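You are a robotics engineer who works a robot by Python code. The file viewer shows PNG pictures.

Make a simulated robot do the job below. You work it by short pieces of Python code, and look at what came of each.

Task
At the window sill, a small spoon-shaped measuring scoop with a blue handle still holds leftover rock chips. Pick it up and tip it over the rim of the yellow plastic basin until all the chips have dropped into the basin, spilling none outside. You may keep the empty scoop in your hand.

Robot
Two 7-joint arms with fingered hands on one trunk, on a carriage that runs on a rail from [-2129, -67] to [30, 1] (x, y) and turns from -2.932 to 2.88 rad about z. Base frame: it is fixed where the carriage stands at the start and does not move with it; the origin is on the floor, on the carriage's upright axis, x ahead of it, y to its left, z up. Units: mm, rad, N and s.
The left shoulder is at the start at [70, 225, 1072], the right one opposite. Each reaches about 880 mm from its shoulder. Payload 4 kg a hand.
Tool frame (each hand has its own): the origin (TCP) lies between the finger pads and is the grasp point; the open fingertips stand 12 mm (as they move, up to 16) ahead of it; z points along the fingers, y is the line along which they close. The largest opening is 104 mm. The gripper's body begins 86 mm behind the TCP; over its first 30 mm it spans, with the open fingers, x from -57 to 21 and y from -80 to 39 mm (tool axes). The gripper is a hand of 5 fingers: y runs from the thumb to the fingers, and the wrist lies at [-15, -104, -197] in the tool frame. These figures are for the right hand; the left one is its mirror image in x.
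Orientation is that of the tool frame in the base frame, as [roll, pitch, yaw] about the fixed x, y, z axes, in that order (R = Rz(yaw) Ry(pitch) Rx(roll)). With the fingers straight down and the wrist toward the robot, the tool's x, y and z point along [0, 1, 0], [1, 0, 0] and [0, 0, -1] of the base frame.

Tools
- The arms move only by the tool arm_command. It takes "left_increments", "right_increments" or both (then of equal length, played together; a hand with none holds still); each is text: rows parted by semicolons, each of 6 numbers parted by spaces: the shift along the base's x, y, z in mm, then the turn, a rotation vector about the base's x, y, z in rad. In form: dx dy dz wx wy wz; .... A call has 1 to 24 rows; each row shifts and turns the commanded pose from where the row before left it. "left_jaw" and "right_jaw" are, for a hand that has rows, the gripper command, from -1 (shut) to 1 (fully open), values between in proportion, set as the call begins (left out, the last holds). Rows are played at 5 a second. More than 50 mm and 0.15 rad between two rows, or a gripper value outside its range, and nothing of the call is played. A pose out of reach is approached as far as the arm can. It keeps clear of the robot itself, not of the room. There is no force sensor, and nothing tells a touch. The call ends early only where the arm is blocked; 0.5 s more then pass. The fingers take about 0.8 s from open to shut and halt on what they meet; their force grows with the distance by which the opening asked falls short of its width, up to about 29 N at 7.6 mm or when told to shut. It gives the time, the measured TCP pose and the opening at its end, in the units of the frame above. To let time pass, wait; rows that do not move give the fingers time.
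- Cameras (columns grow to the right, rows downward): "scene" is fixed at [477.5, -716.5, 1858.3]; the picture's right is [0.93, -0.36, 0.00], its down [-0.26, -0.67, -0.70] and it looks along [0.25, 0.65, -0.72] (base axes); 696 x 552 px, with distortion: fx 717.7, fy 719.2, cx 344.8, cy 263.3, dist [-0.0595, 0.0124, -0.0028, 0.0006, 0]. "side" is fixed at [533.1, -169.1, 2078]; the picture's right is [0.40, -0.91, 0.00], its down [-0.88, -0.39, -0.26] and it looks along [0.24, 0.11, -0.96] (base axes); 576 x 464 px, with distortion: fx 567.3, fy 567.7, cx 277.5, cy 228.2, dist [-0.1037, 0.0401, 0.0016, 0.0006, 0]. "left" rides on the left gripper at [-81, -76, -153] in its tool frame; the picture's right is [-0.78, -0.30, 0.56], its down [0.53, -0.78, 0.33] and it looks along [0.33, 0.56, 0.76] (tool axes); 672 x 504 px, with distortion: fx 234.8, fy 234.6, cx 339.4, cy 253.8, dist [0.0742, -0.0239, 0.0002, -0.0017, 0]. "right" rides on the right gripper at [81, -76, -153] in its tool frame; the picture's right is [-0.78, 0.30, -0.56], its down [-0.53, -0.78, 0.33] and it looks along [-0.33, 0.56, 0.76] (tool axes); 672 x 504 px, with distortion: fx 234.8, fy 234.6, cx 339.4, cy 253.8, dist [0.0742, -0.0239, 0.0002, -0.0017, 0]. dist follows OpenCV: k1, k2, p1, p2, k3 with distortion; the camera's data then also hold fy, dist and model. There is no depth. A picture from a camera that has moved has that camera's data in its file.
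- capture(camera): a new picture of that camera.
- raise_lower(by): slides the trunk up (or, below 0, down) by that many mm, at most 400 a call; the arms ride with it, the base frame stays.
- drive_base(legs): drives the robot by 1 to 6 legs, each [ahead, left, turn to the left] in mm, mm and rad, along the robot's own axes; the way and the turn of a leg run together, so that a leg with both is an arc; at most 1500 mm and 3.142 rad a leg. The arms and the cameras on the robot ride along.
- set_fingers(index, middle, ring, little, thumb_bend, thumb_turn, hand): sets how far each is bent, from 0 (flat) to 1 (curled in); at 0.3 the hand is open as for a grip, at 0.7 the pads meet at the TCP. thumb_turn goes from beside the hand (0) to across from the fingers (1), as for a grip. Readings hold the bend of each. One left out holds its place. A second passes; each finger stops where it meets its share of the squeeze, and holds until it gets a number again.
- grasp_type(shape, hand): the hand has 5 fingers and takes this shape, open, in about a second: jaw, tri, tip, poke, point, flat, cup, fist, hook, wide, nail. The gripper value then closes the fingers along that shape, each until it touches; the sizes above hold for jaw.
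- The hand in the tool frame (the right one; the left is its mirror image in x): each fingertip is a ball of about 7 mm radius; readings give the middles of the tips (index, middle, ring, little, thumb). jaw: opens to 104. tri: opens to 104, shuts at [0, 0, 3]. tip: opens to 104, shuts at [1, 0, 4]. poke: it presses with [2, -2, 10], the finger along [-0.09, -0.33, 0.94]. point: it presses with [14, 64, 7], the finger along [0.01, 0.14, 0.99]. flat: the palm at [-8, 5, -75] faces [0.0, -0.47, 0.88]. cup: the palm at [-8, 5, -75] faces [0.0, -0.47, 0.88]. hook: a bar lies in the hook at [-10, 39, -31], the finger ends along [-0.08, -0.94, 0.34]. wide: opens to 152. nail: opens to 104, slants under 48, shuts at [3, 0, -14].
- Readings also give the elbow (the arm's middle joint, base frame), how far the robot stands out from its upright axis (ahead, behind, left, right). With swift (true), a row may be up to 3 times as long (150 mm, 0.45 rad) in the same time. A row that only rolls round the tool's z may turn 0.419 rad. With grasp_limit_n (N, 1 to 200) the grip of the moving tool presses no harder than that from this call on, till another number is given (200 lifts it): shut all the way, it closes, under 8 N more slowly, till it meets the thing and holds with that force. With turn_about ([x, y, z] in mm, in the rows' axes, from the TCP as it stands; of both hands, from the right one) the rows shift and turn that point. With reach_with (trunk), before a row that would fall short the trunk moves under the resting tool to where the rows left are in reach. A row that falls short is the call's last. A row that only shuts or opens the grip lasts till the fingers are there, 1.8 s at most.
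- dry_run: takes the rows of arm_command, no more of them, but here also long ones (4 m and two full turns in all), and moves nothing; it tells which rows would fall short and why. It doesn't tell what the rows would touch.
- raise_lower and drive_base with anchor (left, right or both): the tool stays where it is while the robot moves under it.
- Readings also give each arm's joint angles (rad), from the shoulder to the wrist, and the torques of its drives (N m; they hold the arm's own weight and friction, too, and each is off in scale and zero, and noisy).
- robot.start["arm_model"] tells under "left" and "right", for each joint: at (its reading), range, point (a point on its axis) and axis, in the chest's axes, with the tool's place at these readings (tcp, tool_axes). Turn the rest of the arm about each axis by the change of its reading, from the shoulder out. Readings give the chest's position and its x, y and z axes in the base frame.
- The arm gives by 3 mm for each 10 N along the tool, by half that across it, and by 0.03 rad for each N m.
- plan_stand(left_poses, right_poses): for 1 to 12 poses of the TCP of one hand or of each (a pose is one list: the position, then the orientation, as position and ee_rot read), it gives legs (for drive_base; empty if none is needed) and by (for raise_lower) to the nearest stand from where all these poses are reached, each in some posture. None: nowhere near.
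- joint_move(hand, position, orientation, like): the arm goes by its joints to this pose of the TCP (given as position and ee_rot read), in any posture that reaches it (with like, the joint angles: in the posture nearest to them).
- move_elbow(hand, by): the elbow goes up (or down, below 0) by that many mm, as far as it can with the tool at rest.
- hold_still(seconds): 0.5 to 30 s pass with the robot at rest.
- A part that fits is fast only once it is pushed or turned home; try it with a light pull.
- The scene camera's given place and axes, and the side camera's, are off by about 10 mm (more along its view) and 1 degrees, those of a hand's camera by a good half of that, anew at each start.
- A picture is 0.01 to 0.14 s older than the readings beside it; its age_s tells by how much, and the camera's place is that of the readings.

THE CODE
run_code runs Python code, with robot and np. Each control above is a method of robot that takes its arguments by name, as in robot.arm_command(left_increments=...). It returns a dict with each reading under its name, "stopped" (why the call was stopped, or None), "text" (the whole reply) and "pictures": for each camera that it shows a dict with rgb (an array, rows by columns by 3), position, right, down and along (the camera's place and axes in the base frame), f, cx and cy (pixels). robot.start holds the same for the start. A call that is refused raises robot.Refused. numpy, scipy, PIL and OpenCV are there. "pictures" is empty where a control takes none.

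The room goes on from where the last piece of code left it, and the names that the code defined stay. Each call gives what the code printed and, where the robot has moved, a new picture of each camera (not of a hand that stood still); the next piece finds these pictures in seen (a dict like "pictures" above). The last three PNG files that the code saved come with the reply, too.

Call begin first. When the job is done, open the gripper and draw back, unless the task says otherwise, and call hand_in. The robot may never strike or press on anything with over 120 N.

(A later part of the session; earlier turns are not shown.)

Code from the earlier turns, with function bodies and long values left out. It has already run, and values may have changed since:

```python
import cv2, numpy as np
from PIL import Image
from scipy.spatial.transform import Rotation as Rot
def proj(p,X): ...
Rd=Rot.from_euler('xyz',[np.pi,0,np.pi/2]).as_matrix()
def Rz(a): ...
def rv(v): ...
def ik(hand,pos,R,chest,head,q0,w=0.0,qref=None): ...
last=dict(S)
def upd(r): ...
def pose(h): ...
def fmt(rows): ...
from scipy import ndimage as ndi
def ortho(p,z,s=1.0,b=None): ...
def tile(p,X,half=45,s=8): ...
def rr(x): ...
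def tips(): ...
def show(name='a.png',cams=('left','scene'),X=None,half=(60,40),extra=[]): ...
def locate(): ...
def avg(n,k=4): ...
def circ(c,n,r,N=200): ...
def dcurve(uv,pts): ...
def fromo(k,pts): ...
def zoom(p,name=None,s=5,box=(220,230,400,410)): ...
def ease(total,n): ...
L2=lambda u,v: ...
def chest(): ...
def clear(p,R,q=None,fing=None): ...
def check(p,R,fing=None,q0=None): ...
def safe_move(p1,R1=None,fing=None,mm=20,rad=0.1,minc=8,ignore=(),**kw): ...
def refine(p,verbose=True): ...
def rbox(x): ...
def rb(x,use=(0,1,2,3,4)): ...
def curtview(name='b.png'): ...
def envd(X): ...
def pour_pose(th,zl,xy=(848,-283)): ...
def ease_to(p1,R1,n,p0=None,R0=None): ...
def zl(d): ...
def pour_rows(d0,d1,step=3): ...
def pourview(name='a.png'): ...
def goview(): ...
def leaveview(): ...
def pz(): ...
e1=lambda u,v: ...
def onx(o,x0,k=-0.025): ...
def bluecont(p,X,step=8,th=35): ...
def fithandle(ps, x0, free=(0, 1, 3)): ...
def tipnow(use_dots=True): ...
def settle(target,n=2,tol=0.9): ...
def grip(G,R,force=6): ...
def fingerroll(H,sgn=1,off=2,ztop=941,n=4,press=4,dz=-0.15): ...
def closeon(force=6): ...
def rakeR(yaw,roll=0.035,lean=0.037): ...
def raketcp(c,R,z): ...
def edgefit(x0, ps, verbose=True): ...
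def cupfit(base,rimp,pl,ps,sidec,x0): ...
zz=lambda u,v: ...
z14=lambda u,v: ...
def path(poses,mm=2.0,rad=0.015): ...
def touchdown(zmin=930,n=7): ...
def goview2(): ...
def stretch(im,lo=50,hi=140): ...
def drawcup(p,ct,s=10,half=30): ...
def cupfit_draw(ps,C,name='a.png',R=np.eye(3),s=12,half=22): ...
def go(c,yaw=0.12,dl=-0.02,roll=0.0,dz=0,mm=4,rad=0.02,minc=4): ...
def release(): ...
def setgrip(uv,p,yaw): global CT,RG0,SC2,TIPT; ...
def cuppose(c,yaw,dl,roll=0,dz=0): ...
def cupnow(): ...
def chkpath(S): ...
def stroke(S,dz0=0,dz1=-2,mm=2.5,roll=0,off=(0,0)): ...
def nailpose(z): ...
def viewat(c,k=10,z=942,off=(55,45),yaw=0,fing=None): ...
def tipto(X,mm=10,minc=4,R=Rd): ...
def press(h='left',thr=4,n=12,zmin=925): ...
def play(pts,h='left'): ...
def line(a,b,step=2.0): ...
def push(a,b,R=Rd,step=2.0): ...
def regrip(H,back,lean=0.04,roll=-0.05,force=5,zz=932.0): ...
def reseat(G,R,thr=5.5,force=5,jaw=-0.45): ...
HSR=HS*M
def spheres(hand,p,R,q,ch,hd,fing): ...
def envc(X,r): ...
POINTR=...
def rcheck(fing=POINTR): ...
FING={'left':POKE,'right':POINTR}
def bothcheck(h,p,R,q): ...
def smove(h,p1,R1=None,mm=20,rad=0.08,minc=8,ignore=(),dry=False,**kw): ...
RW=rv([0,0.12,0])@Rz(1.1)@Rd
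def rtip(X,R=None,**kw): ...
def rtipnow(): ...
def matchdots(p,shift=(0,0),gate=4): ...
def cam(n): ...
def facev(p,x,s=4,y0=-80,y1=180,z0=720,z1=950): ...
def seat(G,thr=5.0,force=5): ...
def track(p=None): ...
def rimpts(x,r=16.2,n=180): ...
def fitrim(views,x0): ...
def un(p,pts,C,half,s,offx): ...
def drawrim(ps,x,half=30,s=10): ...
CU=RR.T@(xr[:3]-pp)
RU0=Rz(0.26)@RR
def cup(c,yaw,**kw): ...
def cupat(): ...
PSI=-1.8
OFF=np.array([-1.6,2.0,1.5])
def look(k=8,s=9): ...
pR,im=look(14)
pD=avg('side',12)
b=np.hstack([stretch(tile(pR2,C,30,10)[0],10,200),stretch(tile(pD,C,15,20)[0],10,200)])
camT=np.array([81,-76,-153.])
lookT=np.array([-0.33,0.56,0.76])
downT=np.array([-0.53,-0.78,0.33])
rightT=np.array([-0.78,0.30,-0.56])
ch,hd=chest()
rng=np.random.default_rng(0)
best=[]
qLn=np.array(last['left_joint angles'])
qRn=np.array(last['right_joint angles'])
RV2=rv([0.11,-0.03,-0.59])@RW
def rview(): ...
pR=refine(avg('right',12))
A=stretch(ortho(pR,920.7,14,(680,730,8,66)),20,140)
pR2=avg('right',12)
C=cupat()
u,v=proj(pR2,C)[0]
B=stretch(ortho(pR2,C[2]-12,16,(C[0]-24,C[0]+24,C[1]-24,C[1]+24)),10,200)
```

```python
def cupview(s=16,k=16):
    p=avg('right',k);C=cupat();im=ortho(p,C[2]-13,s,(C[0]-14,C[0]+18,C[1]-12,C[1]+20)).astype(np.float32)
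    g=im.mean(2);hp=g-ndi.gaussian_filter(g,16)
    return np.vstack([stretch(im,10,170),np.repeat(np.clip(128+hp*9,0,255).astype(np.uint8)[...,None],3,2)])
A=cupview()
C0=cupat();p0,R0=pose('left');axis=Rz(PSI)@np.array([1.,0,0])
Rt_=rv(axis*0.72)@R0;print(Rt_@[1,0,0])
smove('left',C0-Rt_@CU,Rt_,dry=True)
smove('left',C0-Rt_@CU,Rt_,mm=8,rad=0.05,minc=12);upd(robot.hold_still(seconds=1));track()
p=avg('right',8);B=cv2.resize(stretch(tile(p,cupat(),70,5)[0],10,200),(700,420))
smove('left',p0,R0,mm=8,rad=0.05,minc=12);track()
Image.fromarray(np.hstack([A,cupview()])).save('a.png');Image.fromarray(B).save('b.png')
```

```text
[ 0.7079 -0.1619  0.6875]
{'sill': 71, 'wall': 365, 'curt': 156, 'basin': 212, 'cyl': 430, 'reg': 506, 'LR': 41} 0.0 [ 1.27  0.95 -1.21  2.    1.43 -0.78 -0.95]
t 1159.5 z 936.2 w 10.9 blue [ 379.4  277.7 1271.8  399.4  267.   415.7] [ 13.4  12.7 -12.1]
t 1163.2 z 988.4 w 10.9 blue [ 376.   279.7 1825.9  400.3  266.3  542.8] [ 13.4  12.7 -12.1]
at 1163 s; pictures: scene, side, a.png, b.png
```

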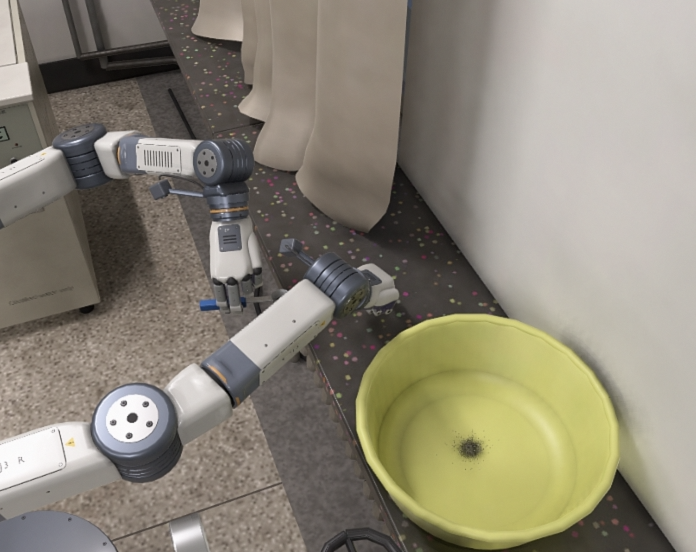

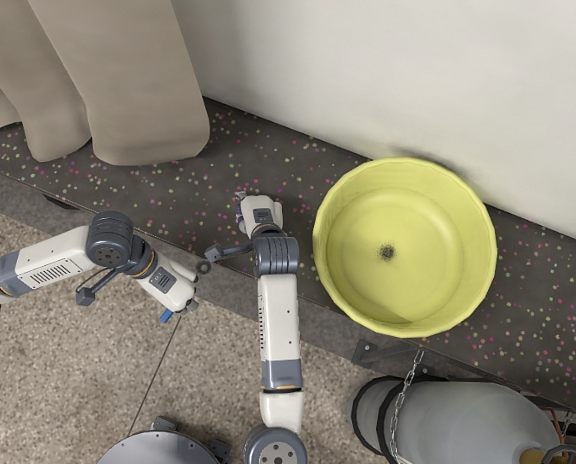

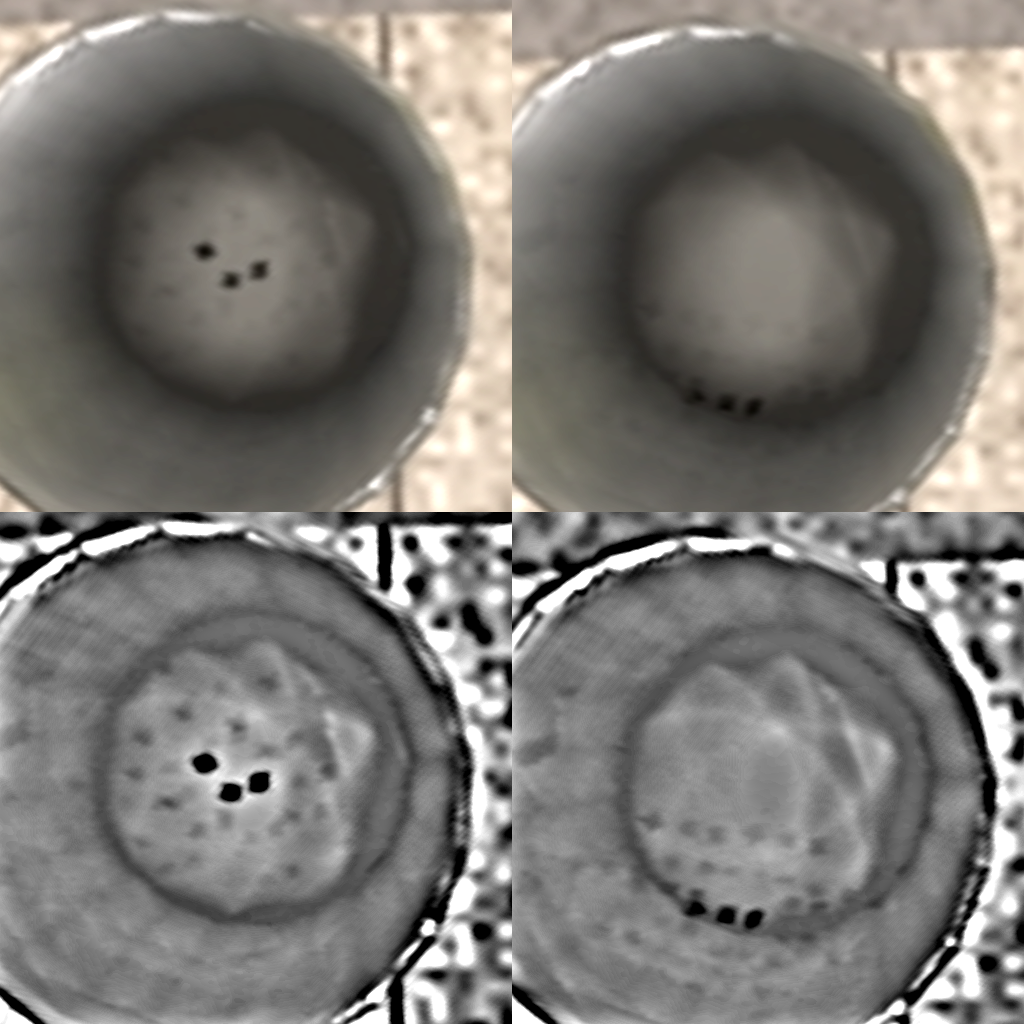

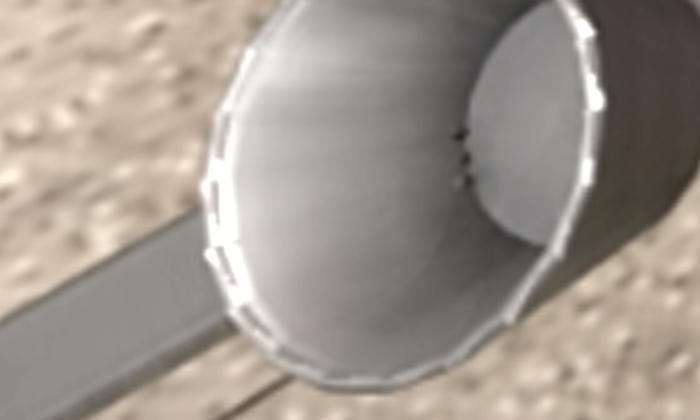

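```python
tg=np.array([703,37,921.]);cand=[];qRn=np.array(last['right_joint angles'])
S_=np.vstack([HSR,POINTR])
for k in range(60000):
    d=rng.normal(size=3)*[.35,.35,0]+[0,0,1];d/=np.linalg.norm(d);dist=rng.uniform(60,140);cp=tg+d*dist
    R2=rv(rng.normal(size=3)*[.6,.6,0])@Rz(rng.uniform(-0.6,1.8))@Rd;p2=cp-R2@camT
    v=R2.T@-d
    if v@lookT<0.3 or d[2]<0.8: continue
    u_,v_=v@rightT/(v@lookT),v@downT/(v@lookT)
    if abs(u_)>1.1 or abs(v_)>0.8: continue
    X=S_[:,:3]@R2.T+p2;r=S_[:,3]
    if (X[:,2]-r)[X[:,0]+r>680].min(initial=1e9)<934: continue
    Xa=np.vstack([X[:15],X[17:]]);ra=np.r_[r[:15],r[17:]];t=np.clip((Xa-tg)@d,0,dist-20)
    if (np.linalg.norm(Xa-tg-t[:,None]*d,axis=1)-ra).min()<15: continue
    if min(envc(X,r).values())<14: continue
    cand.append((dist*(v@lookT)**1.0/d[2]**.5,p2,R2,dist,d))
cand.sort(key=lambda c:c[0]);n=0;good=[]
for c in cand[:80]:
    q2,e2=ik('right',c[1],c[2],ch,hd,qRn)
    if e2>1: continue
    X,r,_=spheres('right',c[1],c[2],q2,ch,hd,POINTR);ec=envc(X,r)
    if min(ec.values())>14:
        good.append(c);print(n,'mm/px',round(c[0]/235,2),'dist',round(c[3]),c[4].round(2),c[1].round(0),Rot.from_matrix(c[2]@RV2.T).as_rotvec().round(2),q2.round(2),ec);n+=1
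        if n>9: break
```

```text
0 mm/px 0.24 dist 80 [-0.5   0.17  0.85] [843.  12. 945.] [-0.34 -0.73  0.05] [ 1.46  0.01 -1.45  0.91  0.51 -0.63  0.44] {'sill': 26, 'wall': 139, 'curt': 91, 'basin': 89, 'cyl': 140, 'reg': 204}
1 mm/px 0.24 dist 79 [-0.19  0.42  0.89] [ 716. -107.  934.] [-0.74 -0.31 -1.02] [ 1.73 -0.13 -1.95  0.98  0.89 -1.71  1.3 ] {'sill': 15, 'wall': 249, 'curt': 162, 'basin': 25, 'cyl': 184, 'reg': 193}
2 mm/px 0.25 dist 81 [-0.46 -0.3   0.84] [843.  63. 947.] [-0.05 -0.8   0.42] [ 1.37 -0.06 -1.15  0.63  1.66 -0.43 -1.01] {'sill': 25, 'wall': 161, 'curt': 43, 'basin': 34, 'cyl': 164, 'reg': 239}
3 mm/px 0.25 dist 86 [-0.41  0.22  0.88] [816. -47. 940.] [-0.32 -0.65 -0.44] [ 1.48  0.09 -1.54  1.12  0.28 -1.06  1.05] {'sill': 21, 'wall': 153, 'curt': 164, 'basin': 47, 'cyl': 118, 'reg': 183}
4 mm/px 0.25 dist 71 [-0.23 -0.12  0.97] [591.   5. 828.] [-0.07  0.94 -0.94] [ 1.53  0.11 -1.68  1.03  1.82 -1.44  1.38] {'sill': 21, 'wall': 307, 'curt': 191, 'basin': 78, 'cyl': 111, 'reg': 167}
5 mm/px 0.26 dist 84 [-0.51  0.08  0.86] [804. -73. 953.] [-0.8  -0.51 -0.17] [ 1.7  -0.02 -1.83  0.97  0.74 -1.11  0.56] {'sill': 21, 'wall': 165, 'curt': 169, 'basin': 46, 'cyl': 151, 'reg': 167}
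6 mm/px 0.26 dist 91 [-0.16  0.34  0.93] [ 732. -100.  931.] [-0.49 -0.42 -1.12] [ 1.7  -0.06 -1.89  1.09  0.74 -1.68  1.56] {'sill': 17, 'wall': 237, 'curt': 162, 'basin': 24, 'cyl': 161, 'reg': 177}
7 mm/px 0.26 dist 87 [-0.47  0.2   0.86] [842.  37. 940.] [-0.41 -0.67  0.25] [ 1.57 -0.08 -1.63  0.73  1.02 -0.54  0.03] {'sill': 19, 'wall': 146, 'curt': 67, 'basin': 95, 'cyl': 168, 'reg': 206}
8 mm/px 0.26 dist 92 [-0.5  -0.1   0.86] [819. -64. 969.] [-1.01 -0.5   0.16] [ 1.73 -0.11 -1.86  0.8   0.92 -1.03  0.07] {'sill': 21, 'wall': 159, 'curt': 150, 'basin': 66, 'cyl': 178, 'reg': 188}
9 mm/px 0.27 dist 90 [-0.16  0.21  0.96] [579. 107. 862.] [ 0.29  1.22 -0.71] [ 1.39  0.06 -1.48  0.96  2.01 -1.27  1.27] {'sill': 26, 'wall': 304, 'curt': 169, 'basin': 94, 'cyl': 129, 'reg': 212}
at 1163 s; pictures: none, as the robot has not moved
```

```python
RV3=rv(0.9*np.array([-0.34,-0.73,0.05]))@RV2;PV3=np.array([838,12,948.])
def leftaway(): cup([645,100,985],PSI,mm=10);cup([640,220,985],PSI,mm=12)
def rview3():
    smove('right',[800,10,972],RV2,mm=10);smove('right',PV3+[0,0,20],RV3,mm=10,rad=0.05,minc=12);smove('right',PV3,RV3,mm=6,minc=12)
    p=avg('right',12)
    try: p=refine(p)
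    except Exception as e: print('norefine')
    return p
leftaway();track()
pR=rview3();print(pR['position'],rcheck())
Image.fromarray(stretch(ortho(pR,920.8,20,(683,725,14,60)),20,150)).save('a.png')
```

```text
t 1167.5 z 982.8 w 11.2 blue [ 375.3  280.3 1776.5  400.4  266.8  509.2] [ 13.4  12.7 -12.1]
Traceback (most recent call last):
  File "code170", line 10, in <module>
    pR=rview3();print(pR['position'],rcheck())
  File "code170", line 4, in rview3
    smove('right',[800,10,972],RV2,mm=10);smove('right',PV3+[0,0,20],RV3,mm=10,rad=0.05,minc=12);smove('right',PV3,RV3,mm=6,minc=12)
    ~~~~~^^^^^^^^^^^^^^^^^^^^^^^^^^^^^^^^
  File "code148", line 15, in smove
    if em>2 or min(v for k,v in worst.items() if k not in ignore)<minc or worst['curt']<15: raise RuntimeError('unsafe %s ik %s'%(worst,em))
                                                                                            ^^^^^^^^^^^^^^^^^^^^^^^^^^^^^^^^^^^^^^^^^^^^^^^^
RuntimeError: unsafe {'sill': 33, 'wall': 167, 'curt': 104, 'basin': 50, 'cyl': 199, 'reg': 215, 'LR': 181} ik 5.07872574613819
at 1167 s; pictures: scene, left, side
```

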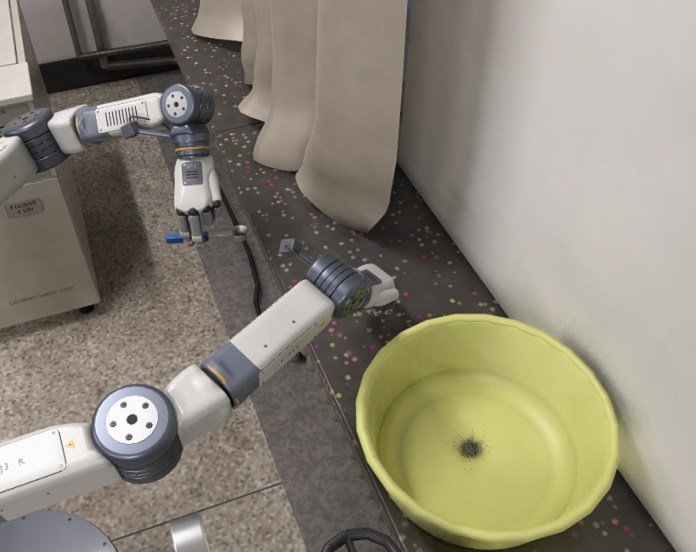

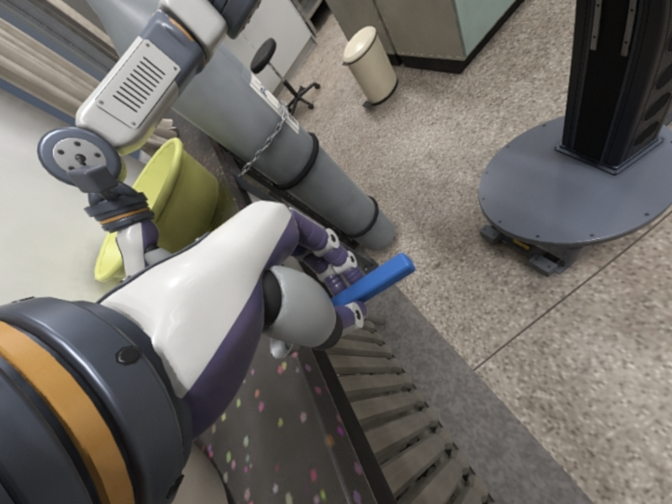

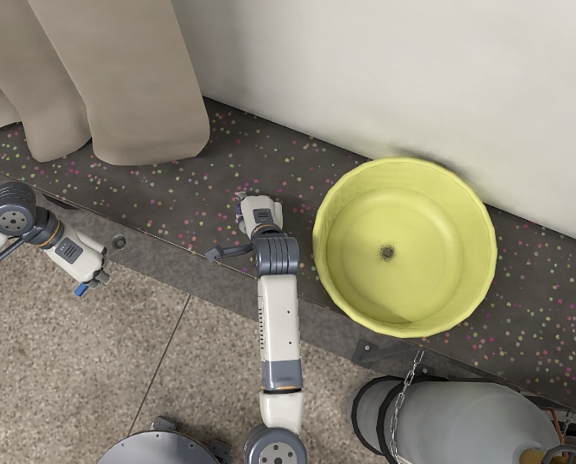

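```python
def rview3():
    smove('right',PV3+[-10,0,18],RV3,mm=8,rad=0.05,minc=12);smove('right',PV3,RV3,mm=6,minc=12)
    p=avg('right',12)
    try: p=refine(p)
    except Exception as e: print('norefine')
    return p
pR=rview3();print(pR['position'],rcheck())
Image.fromarray(stretch(ortho(pR,920.8,20,(683,725,14,60)),20,150)).save('a.png')
```

```text
refine 55 0.16 [ 1.5045 -1.087  -0.5068 -0.0015 -0.0002  0.0039]
[ 656.5944   42.6999 1002.6772] {'sill': 30, 'wall': 141, 'curt': 92, 'basin': 82, 'cyl': 142, 'reg': 173}
at 1172 s; pictures: scene, right, side, a.png
```

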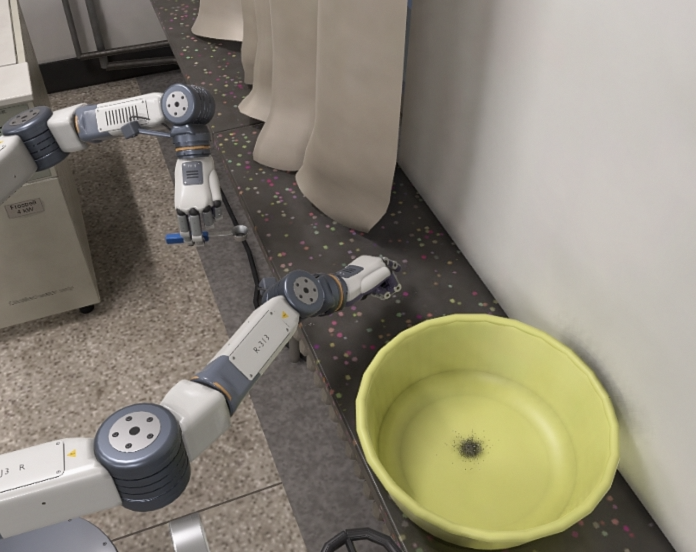

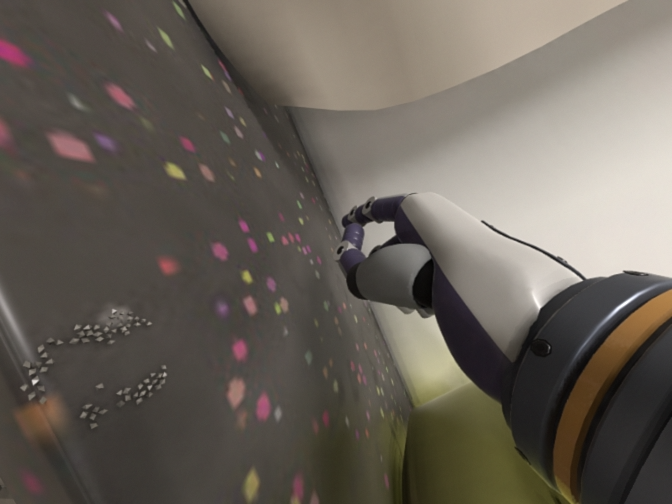

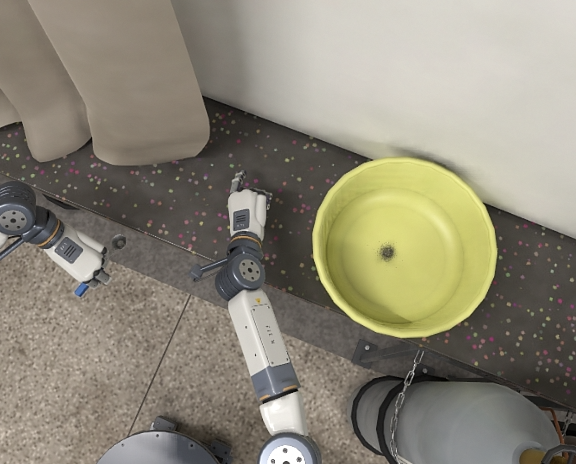

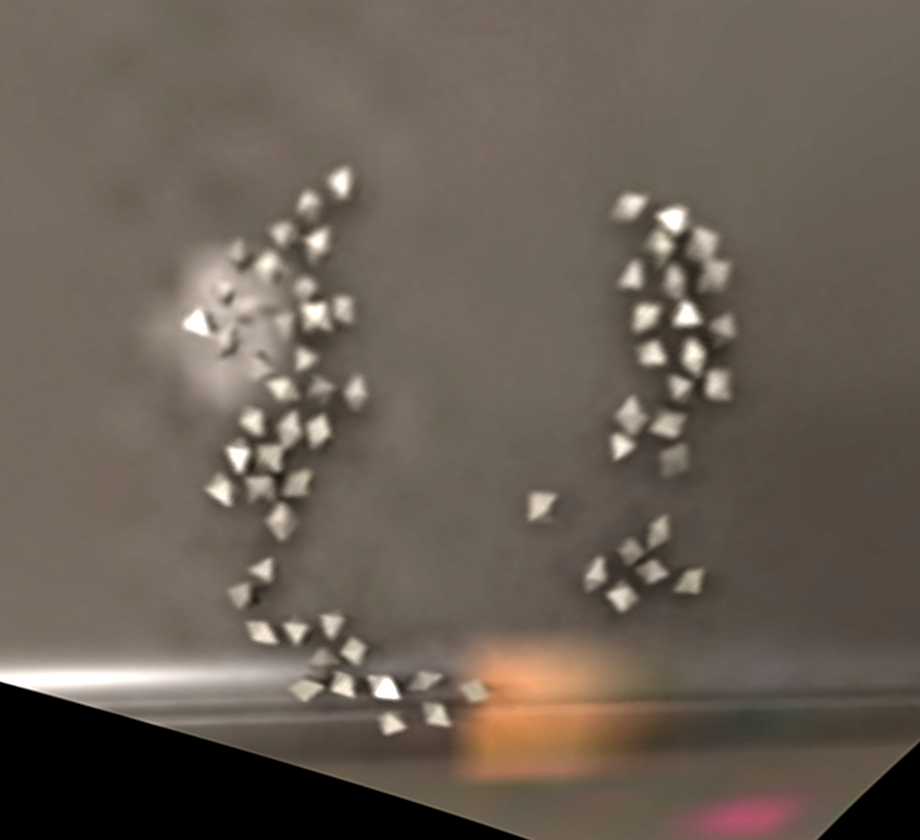

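```python
OFF=np.array([-1.2,0.7,1.5])
def rback():
    p,R=pose('right')
    smove('right',p+[-15,0,18],R,mm=8,minc=10) if np.linalg.norm(Rot.from_matrix(R@RV3.T).as_rotvec())<0.1 else None
    smove('right',[770,0,965],RV2,mm=10,rad=0.06,minc=10);rtip([735,40,950],mm=10,rad=0.07,minc=10)
def setcup(y):
    tg=np.array([683.5-0.03*(y-37),y,879.5])-OFF;C=cupat()
    if C[2]>890:
        if C[1]>120: cup([645,100,C[2]],PSI,mm=12)
        cup([655,y+8,925],PSI,mm=10);cup([660,y,879],PSI,mm=7);cup([675,y,878],PSI,mm=4)
    cup(tg,PSI,mm=2.5)
    d=tg-cupat()
    if np.linalg.norm(d)>1.8: upd(robot.arm_command(left_increments=fmt([np.r_[d*0.4,0,0,0]]*2)))
    print('cup',(cupat()+OFF).round(1),'w',last['left_grip_width'])
def land(x,y):
    t=rtipnow()
    if t[2]<931: upd(robot.arm_command(right_increments=fmt([np.r_[0,0,3,0,0,0]]*3)))
    rtip([x,y,936],mm=8,ignore=('sill',));rtip([x,y,930],mm=3,ignore=('sill',))
    d=np.array([x,y])-rtipnow()[:2];upd(robot.arm_command(right_increments=fmt([np.r_[d*0.35,-0.3,0,0,0]]*2)))
    T0=np.array(last['right_joint torques'])
    for k in range(10):
        upd(robot.arm_command(right_increments=fmt([np.r_[0,0,-0.5,0,0,0]]*2)));dT=np.array(last['right_joint torques'])-T0
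        if -(dT[0]+dT[2])>2.6 or rtipnow()[2]<923.3: break
    print('landed',rtipnow().round(1),dT[:3].round(1));return T0
def strokeR(x0,y0,y1,xe=691.0,via=None):
    T0=land(x0,y0);t=rtipnow();xe=xe-0.03*(y1-37)
    pts=[t[:2]]+([np.array(v,float) for v in via] if via else [])+[np.array([703,y1+(y0-y1)*0.15]) if x0>708 and not via else None,np.array([697,y1])]
    pts=[p for p in pts if p is not None];P=[pts[0]]
    for a,b in zip(pts[:-1],pts[1:]): P+=list(line(a,b,1.4 if a[0]>704 else 1.0)[1:])
    play(P,'right');t=rtipnow();print(' at',t.round(1),(last['right_joint torques']-T0)[:3].round(1))
    for k in range(3):
        if t[0]<xe+0.8: break
        dx=min(t[0]-xe,7)*(0.85 if k==0 else 0.7);n=max(2,int(np.ceil(dx/0.8)))
        upd(robot.arm_command(right_increments=fmt([np.r_[-dx/n,0,0,0,0,0]]*n)));t=rtipnow();print(' at',t.round(1),(last['right_joint torques']-T0)[:3].round(1))
    upd(robot.arm_command(right_increments=fmt([np.r_[0.5,0,1.5,0,0,0]]*2+[np.r_[0.5,0,3.5,0,0,0]]*3+[np.r_[8,0,1,0,0,0]]*5)))
def look(k=10,s=9):
    p=refine(avg('right',k),False);C=cupat()+OFF
    a=stretch(ortho(p,920.7,s,(680,730,5,70)),20,140)
    b=stretch(ortho(p,C[2],s,(660,710,5,70)),10,170).copy()
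    cv2.circle(b,(int((70-C[1])*s),int((710-C[0])*s)),int(15.5*s),(255,0,0),1)
    return p,np.hstack([a,b])
rback();setcup(44.5);ims=[look()[1]]
Image.fromarray(ims[0]).save('a.png')
```

```text
cup [682.7  46.  879.1] w 10.8
at 1187 s; pictures: scene, right, left, side, a.png
```

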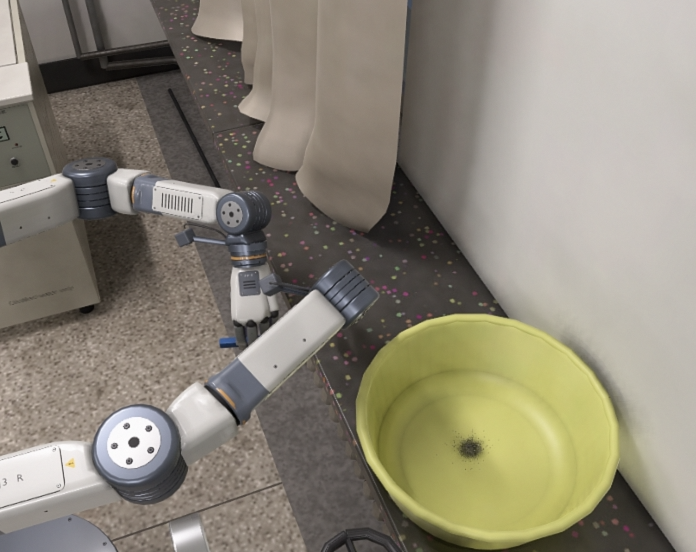

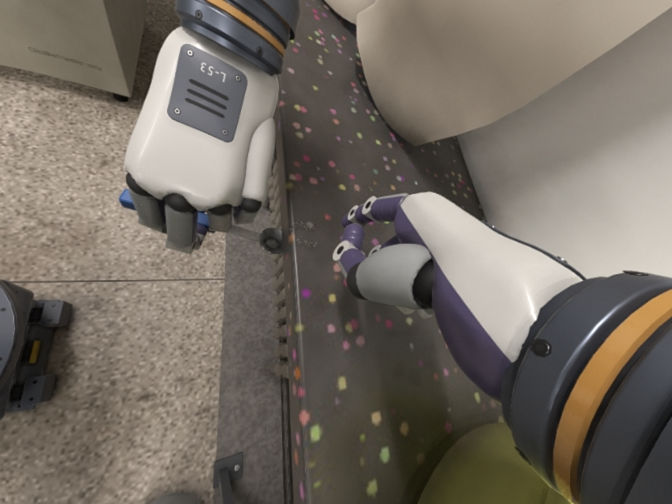

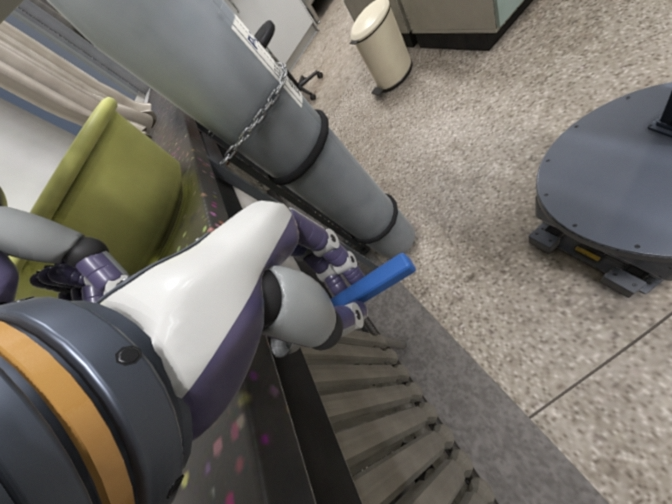

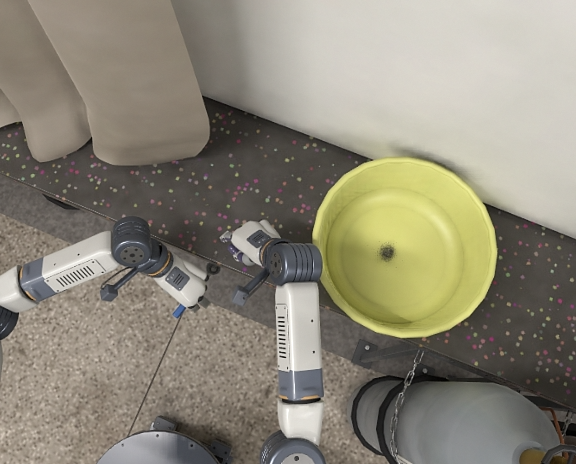

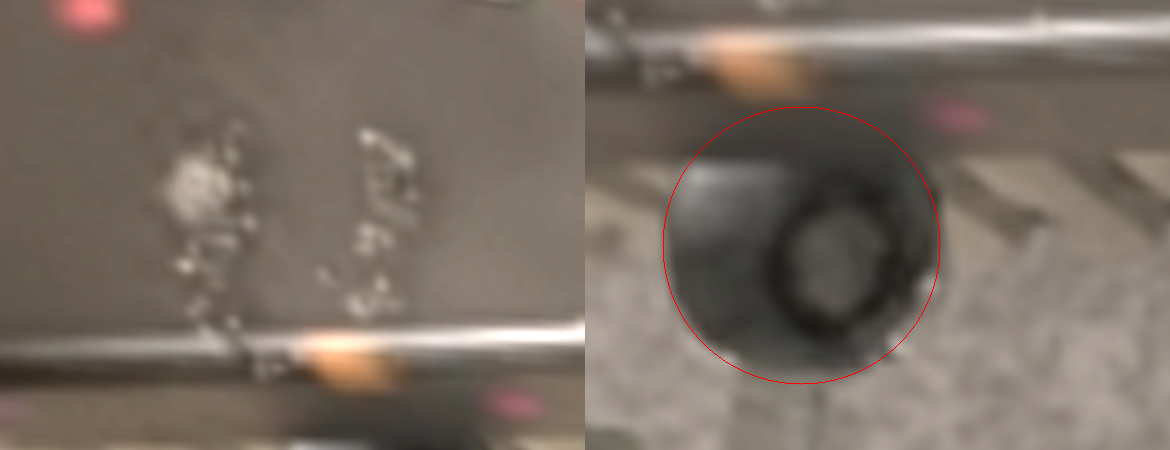

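```python
upd(robot.arm_command(left_increments=fmt([np.r_[0,-0.8,0,0,0,0]]*2)))
strokeR(724,46.5,45.5)
p,im=look();Image.fromarray(im).save('a.png');track();print(cupat()+OFF)
```

```text
landed [724.9  46.3 925.7] [-3.2  0.  -1.1]
 at [696.5  47.8 924.6] [-3.8 -0.2  0.1]
 at [691.7  47.8 924.8] [-3.  -0.3  0.4]
 at [691.1  48.  924.7] [-4.1 -0.1  0.4]
t 1203.6 z 876.9 w 9.1 blue [ 376.4  279.9 1721.8  400.4  266.9  519. ] [ 13.2  12.7 -12.7]
[681.9017  44.4631 880.0978]
at 1204 s; pictures: scene, right, side, a.png
```

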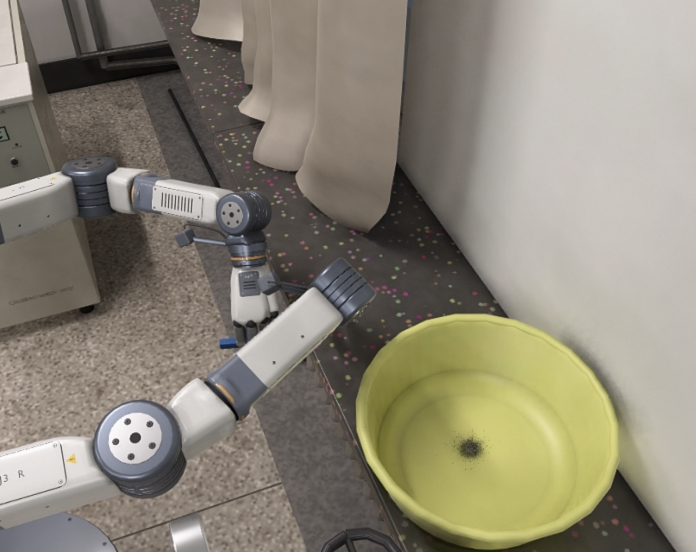

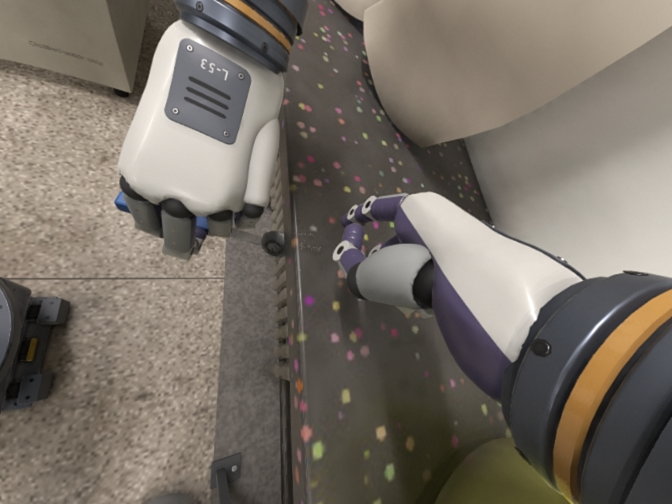

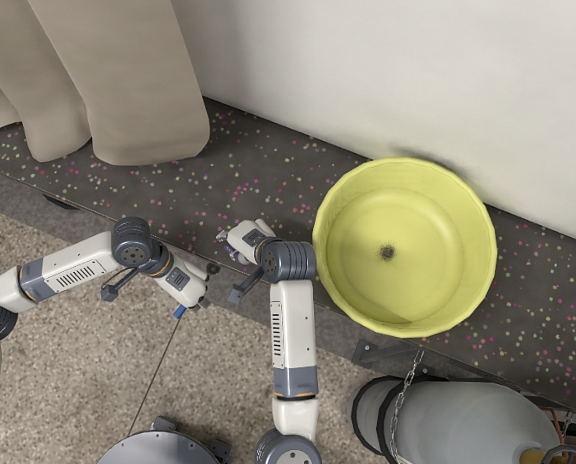

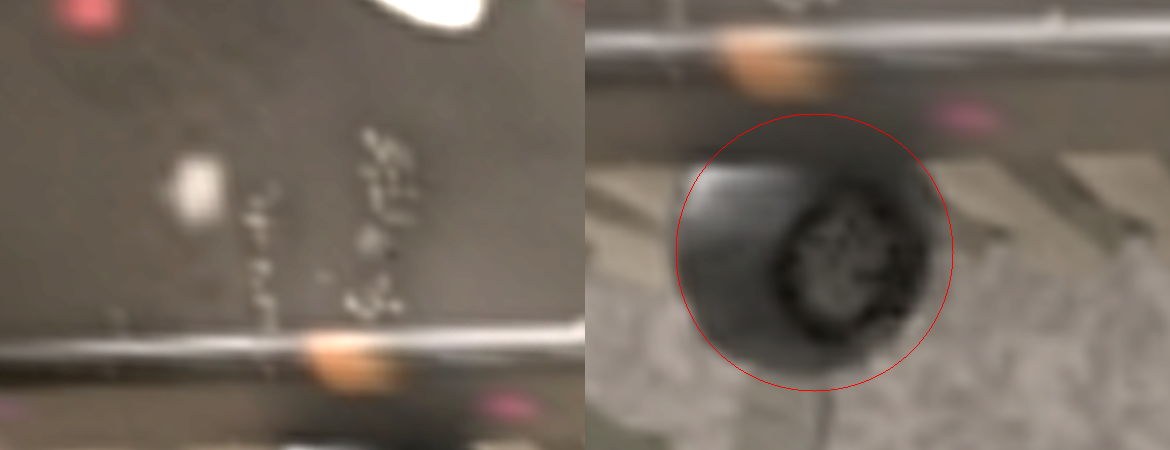

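```python
def audit(close=True):
    C=cupat();cup([660,C[1],878],PSI,mm=4);cup([655,45,900],PSI,mm=8)
    rview();cup([655,45,950],PSI,mm=10);cup([662,38,995],PSI,mm=10,minc=12);track()
    p=avg('right',12);C=cupat();B=stretch(ortho(p,C[2]-13,24,(C[0]-12,C[0]+16,C[1]-10,C[1]+18)),10,150)
    leftaway();p=rview3();A=stretch(ortho(p,920.8,15,(683,728,5,70)),20,150)
    Image.fromarray(np.hstack([A[:672],B[:672]])).save('a.png')
audit()
```

```text
t 1213.5 z 992.2 w 10.2 blue [ 376.1  279.9 1815.2  400.4  266.8  540.6] [ 12.9  12.7 -12. ]
refine 34 0.18 [-1.1437 -1.2609 -0.9408 -0.0028 -0.0004  0.0024]
at 1223 s; pictures: scene, right, left, side, a.png
```

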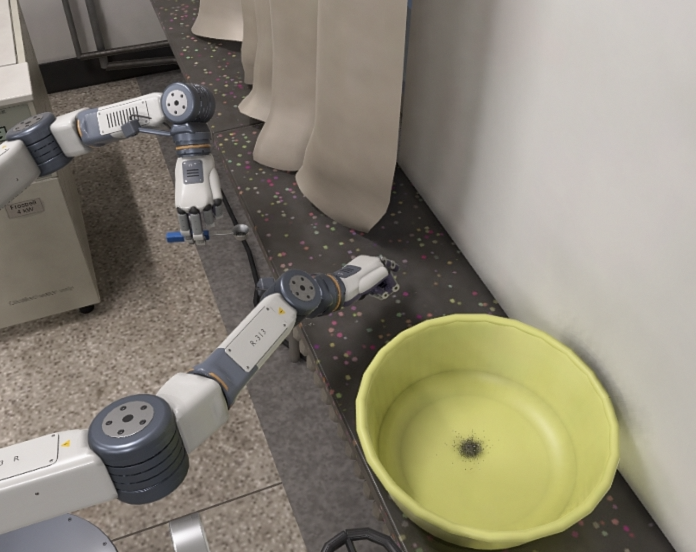

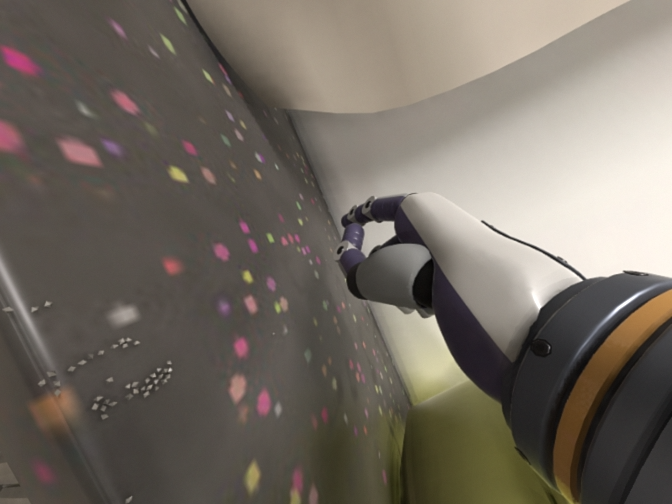

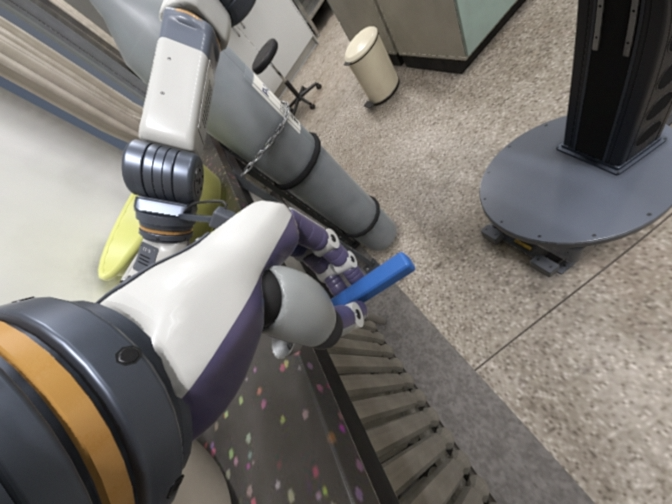

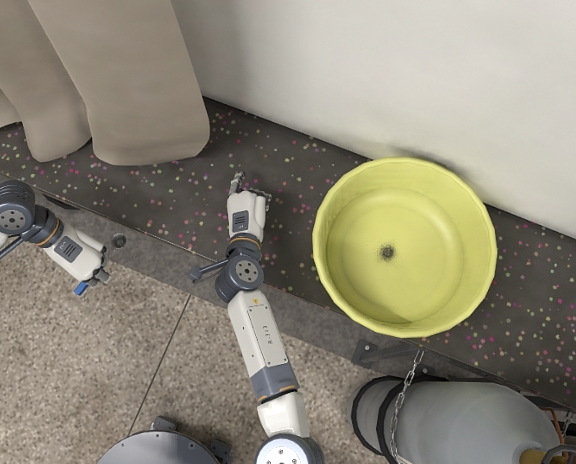

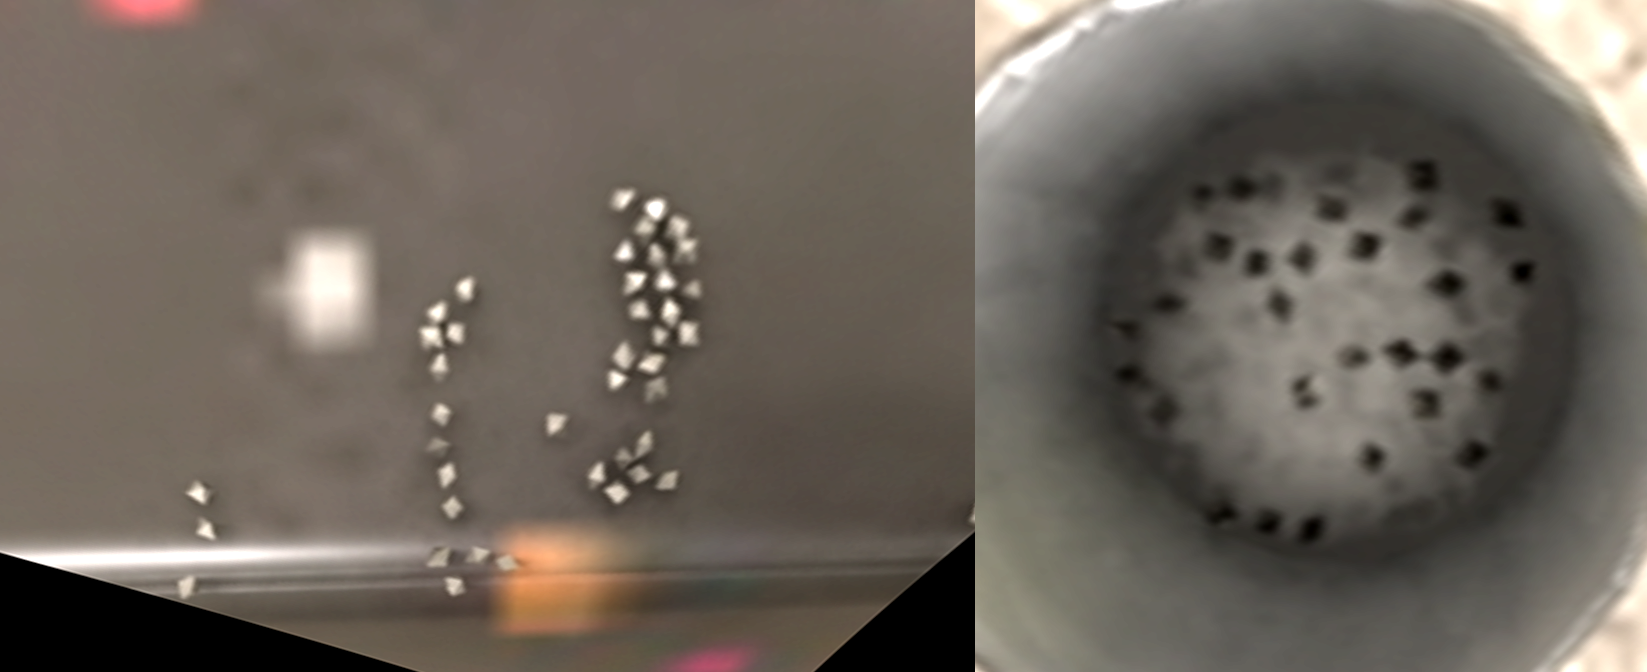

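```python
rback();setcup(39)
strokeR(717,38.5,37.5);ims=[look()[1]]
setcup(27.5)
strokeR(723,25.5,25);ims.append(look()[1]);track()
Image.fromarray(np.vstack(ims)).save('a.png')
```

```text
cup [682.2  39.3 879.9] w 11.1
landed [717.3  37.3 926.4] [-2.3  0.  -0.8]
 at [697.5  38.5 926.5] [-3.2 -0.1 -0.4]
 at [691.1  39.5 927.3] [-1.7 -0.1  0.3]
cup [684.1  28.  878.9] w 9.5
landed [723.7  24.8 925.7] [-3.  -0.  -0.9]
 at [696.4  25.  926. ] [-3.8  0.2 -0.4]
 at [694.1  24.9 925.8] [-5.1 -0.2 -0.8]
 at [691.9  24.9 924.9] [-5.2 -0.4 -0.9]
t 1268.1 z 876.0 w 9.7 blue [ 376.4  280.3 1758.4  400.5  267.5  531.5] [ 12.9  13.5 -11.5]
at 1268 s; pictures: scene, right, left, side, a.png
```

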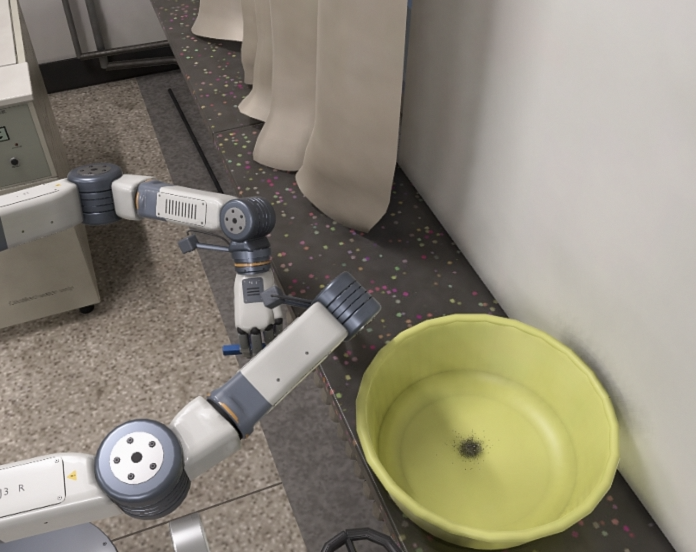

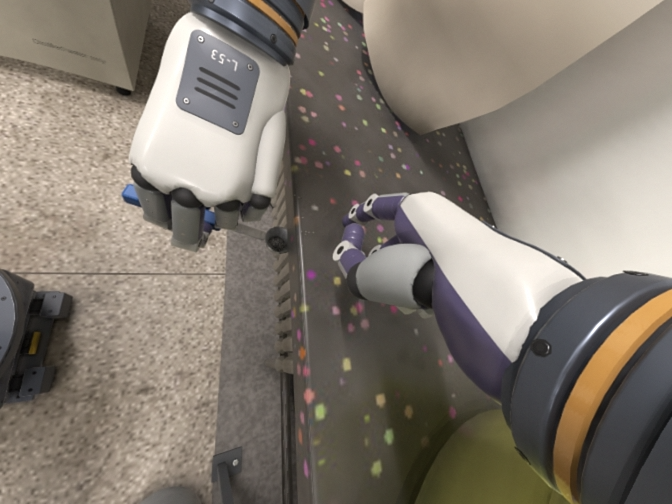

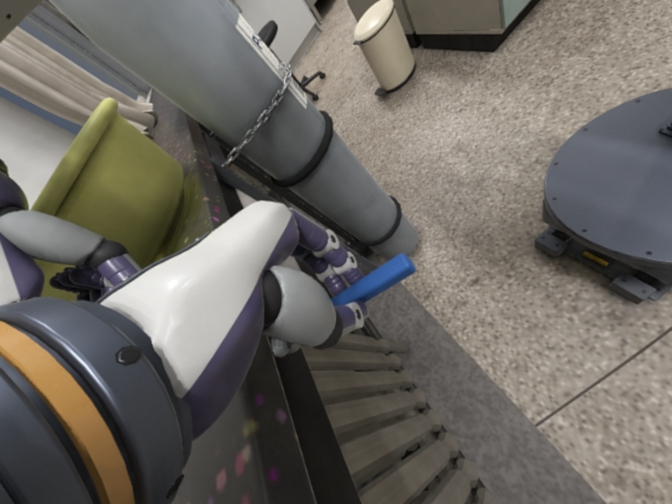

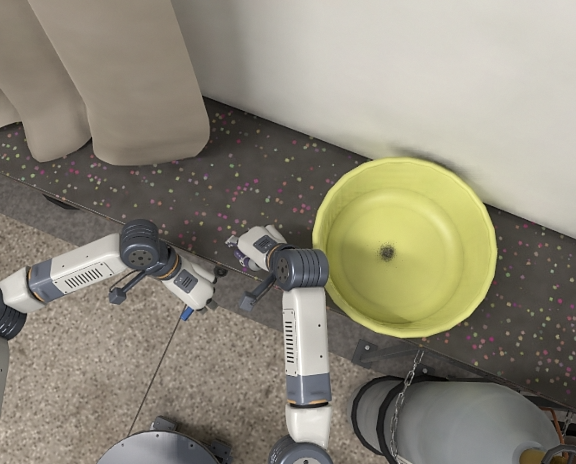

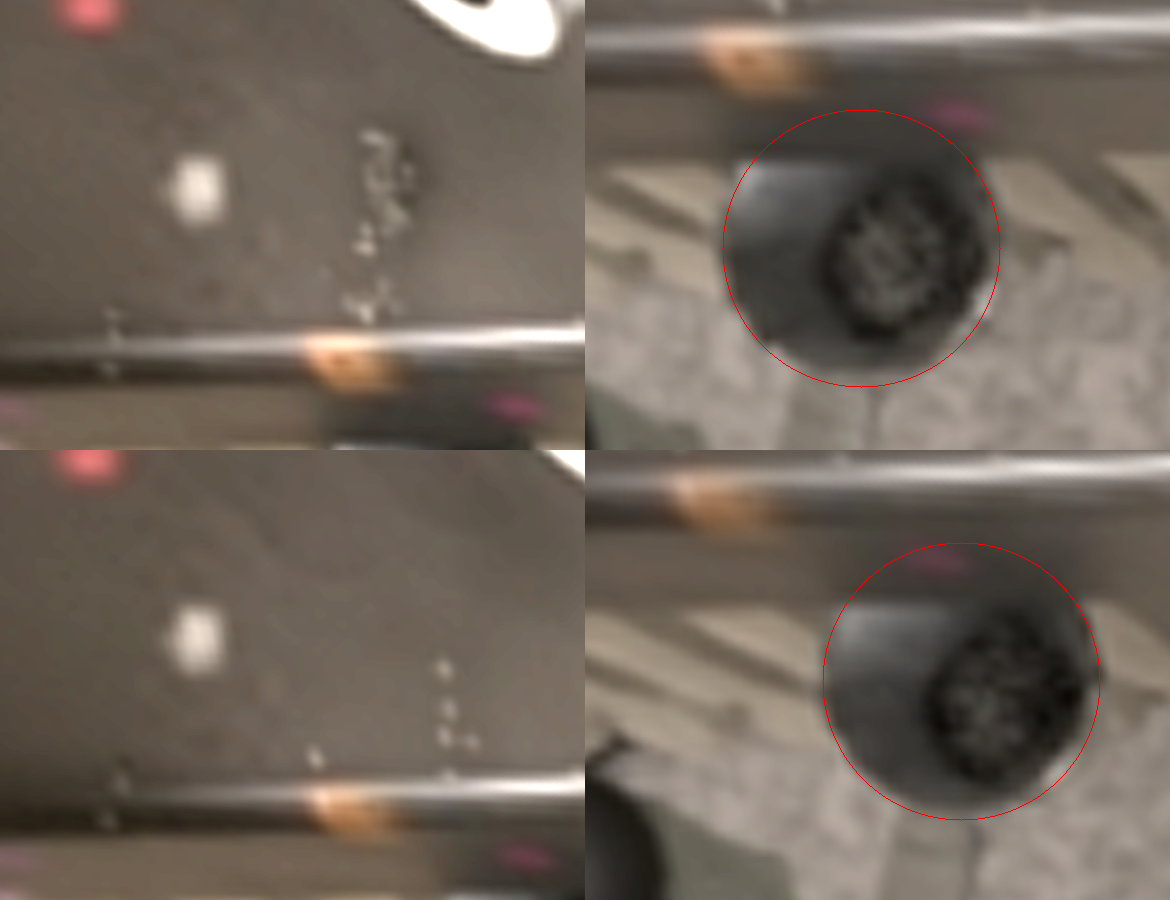

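```python
ims=[]
def look2(k=10,s=9):
    p=refine(avg('right',k),False);return stretch(ortho(p,920.7,s,(680,720,-20,80)),20,140)
setcup(19.5);strokeR(715,18.3,18);ims.append(look2())
setcup(5.5);strokeR(704,3.5,3.5);ims.append(look2())
setcup(35);strokeR(706,33.3,33.3);ims.append(look2())
setcup(56.5);strokeR(705,55,55);ims.append(look2());track()
Image.fromarray(np.vstack(ims)).save('a.png')
```

```text
cup [683.   18.9 879.6] w 11.1
landed [713.   19.9 926.7] [-3.   0.2 -1.4]
 at [701.2  16.5 924.8] [-3.1  0.3 -1.7]
 at [694.4  17.2 926.1] [-3.6 -0.3 -1.6]
 at [693.8  18.2 923.9] [-3.   0.1 -1.4]
 at [689.8  16.5 926. ] [-3.3 -0.1 -1. ]
cup [684.3   7.  879.6] w 10.9
landed [705.8   5.8 925.3] [-2.2  0.1 -1.1]
 at [695.8   3.  926.4] [-3.   0.4 -1.7]
 at [694.8   2.9 926.3] [-2.9  0.4 -1.4]
 at [691.8   3.2 925.6] [-2.7  0.5 -1.3]
cup [685.   35.1 879.3] w 11.8
landed [708.2  34.  925.6] [-2.3 -0.1 -1. ]
 at [696.   33.1 926.1] [-3.4  0.5 -1.4]
 at [694.1  33.7 925.2] [-4.1  0.1 -1.9]
 at [690.4  32.9 925.6] [-3.2  0.4 -1.4]
cup [684.6  57.5 880.9] w 11.7
landed [706.8  57.  926.7] [-3.4  0.1 -1.4]
 at [697.   55.1 924.7] [-3.   0.7 -0.9]
 at [693.7  53.2 926.4] [-4.4  0.3 -2. ]
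 at [689.3  51.9 924.9] [-4.4 -0.5 -1.7]
t 1336.1 z 877.9 w 12.0 blue [ 375.8  280.4 1768.4  400.4  267.2  522.7] [ 13.5  12.9 -13.7]
at 1336 s; pictures: scene, right, left, side, a.png
```

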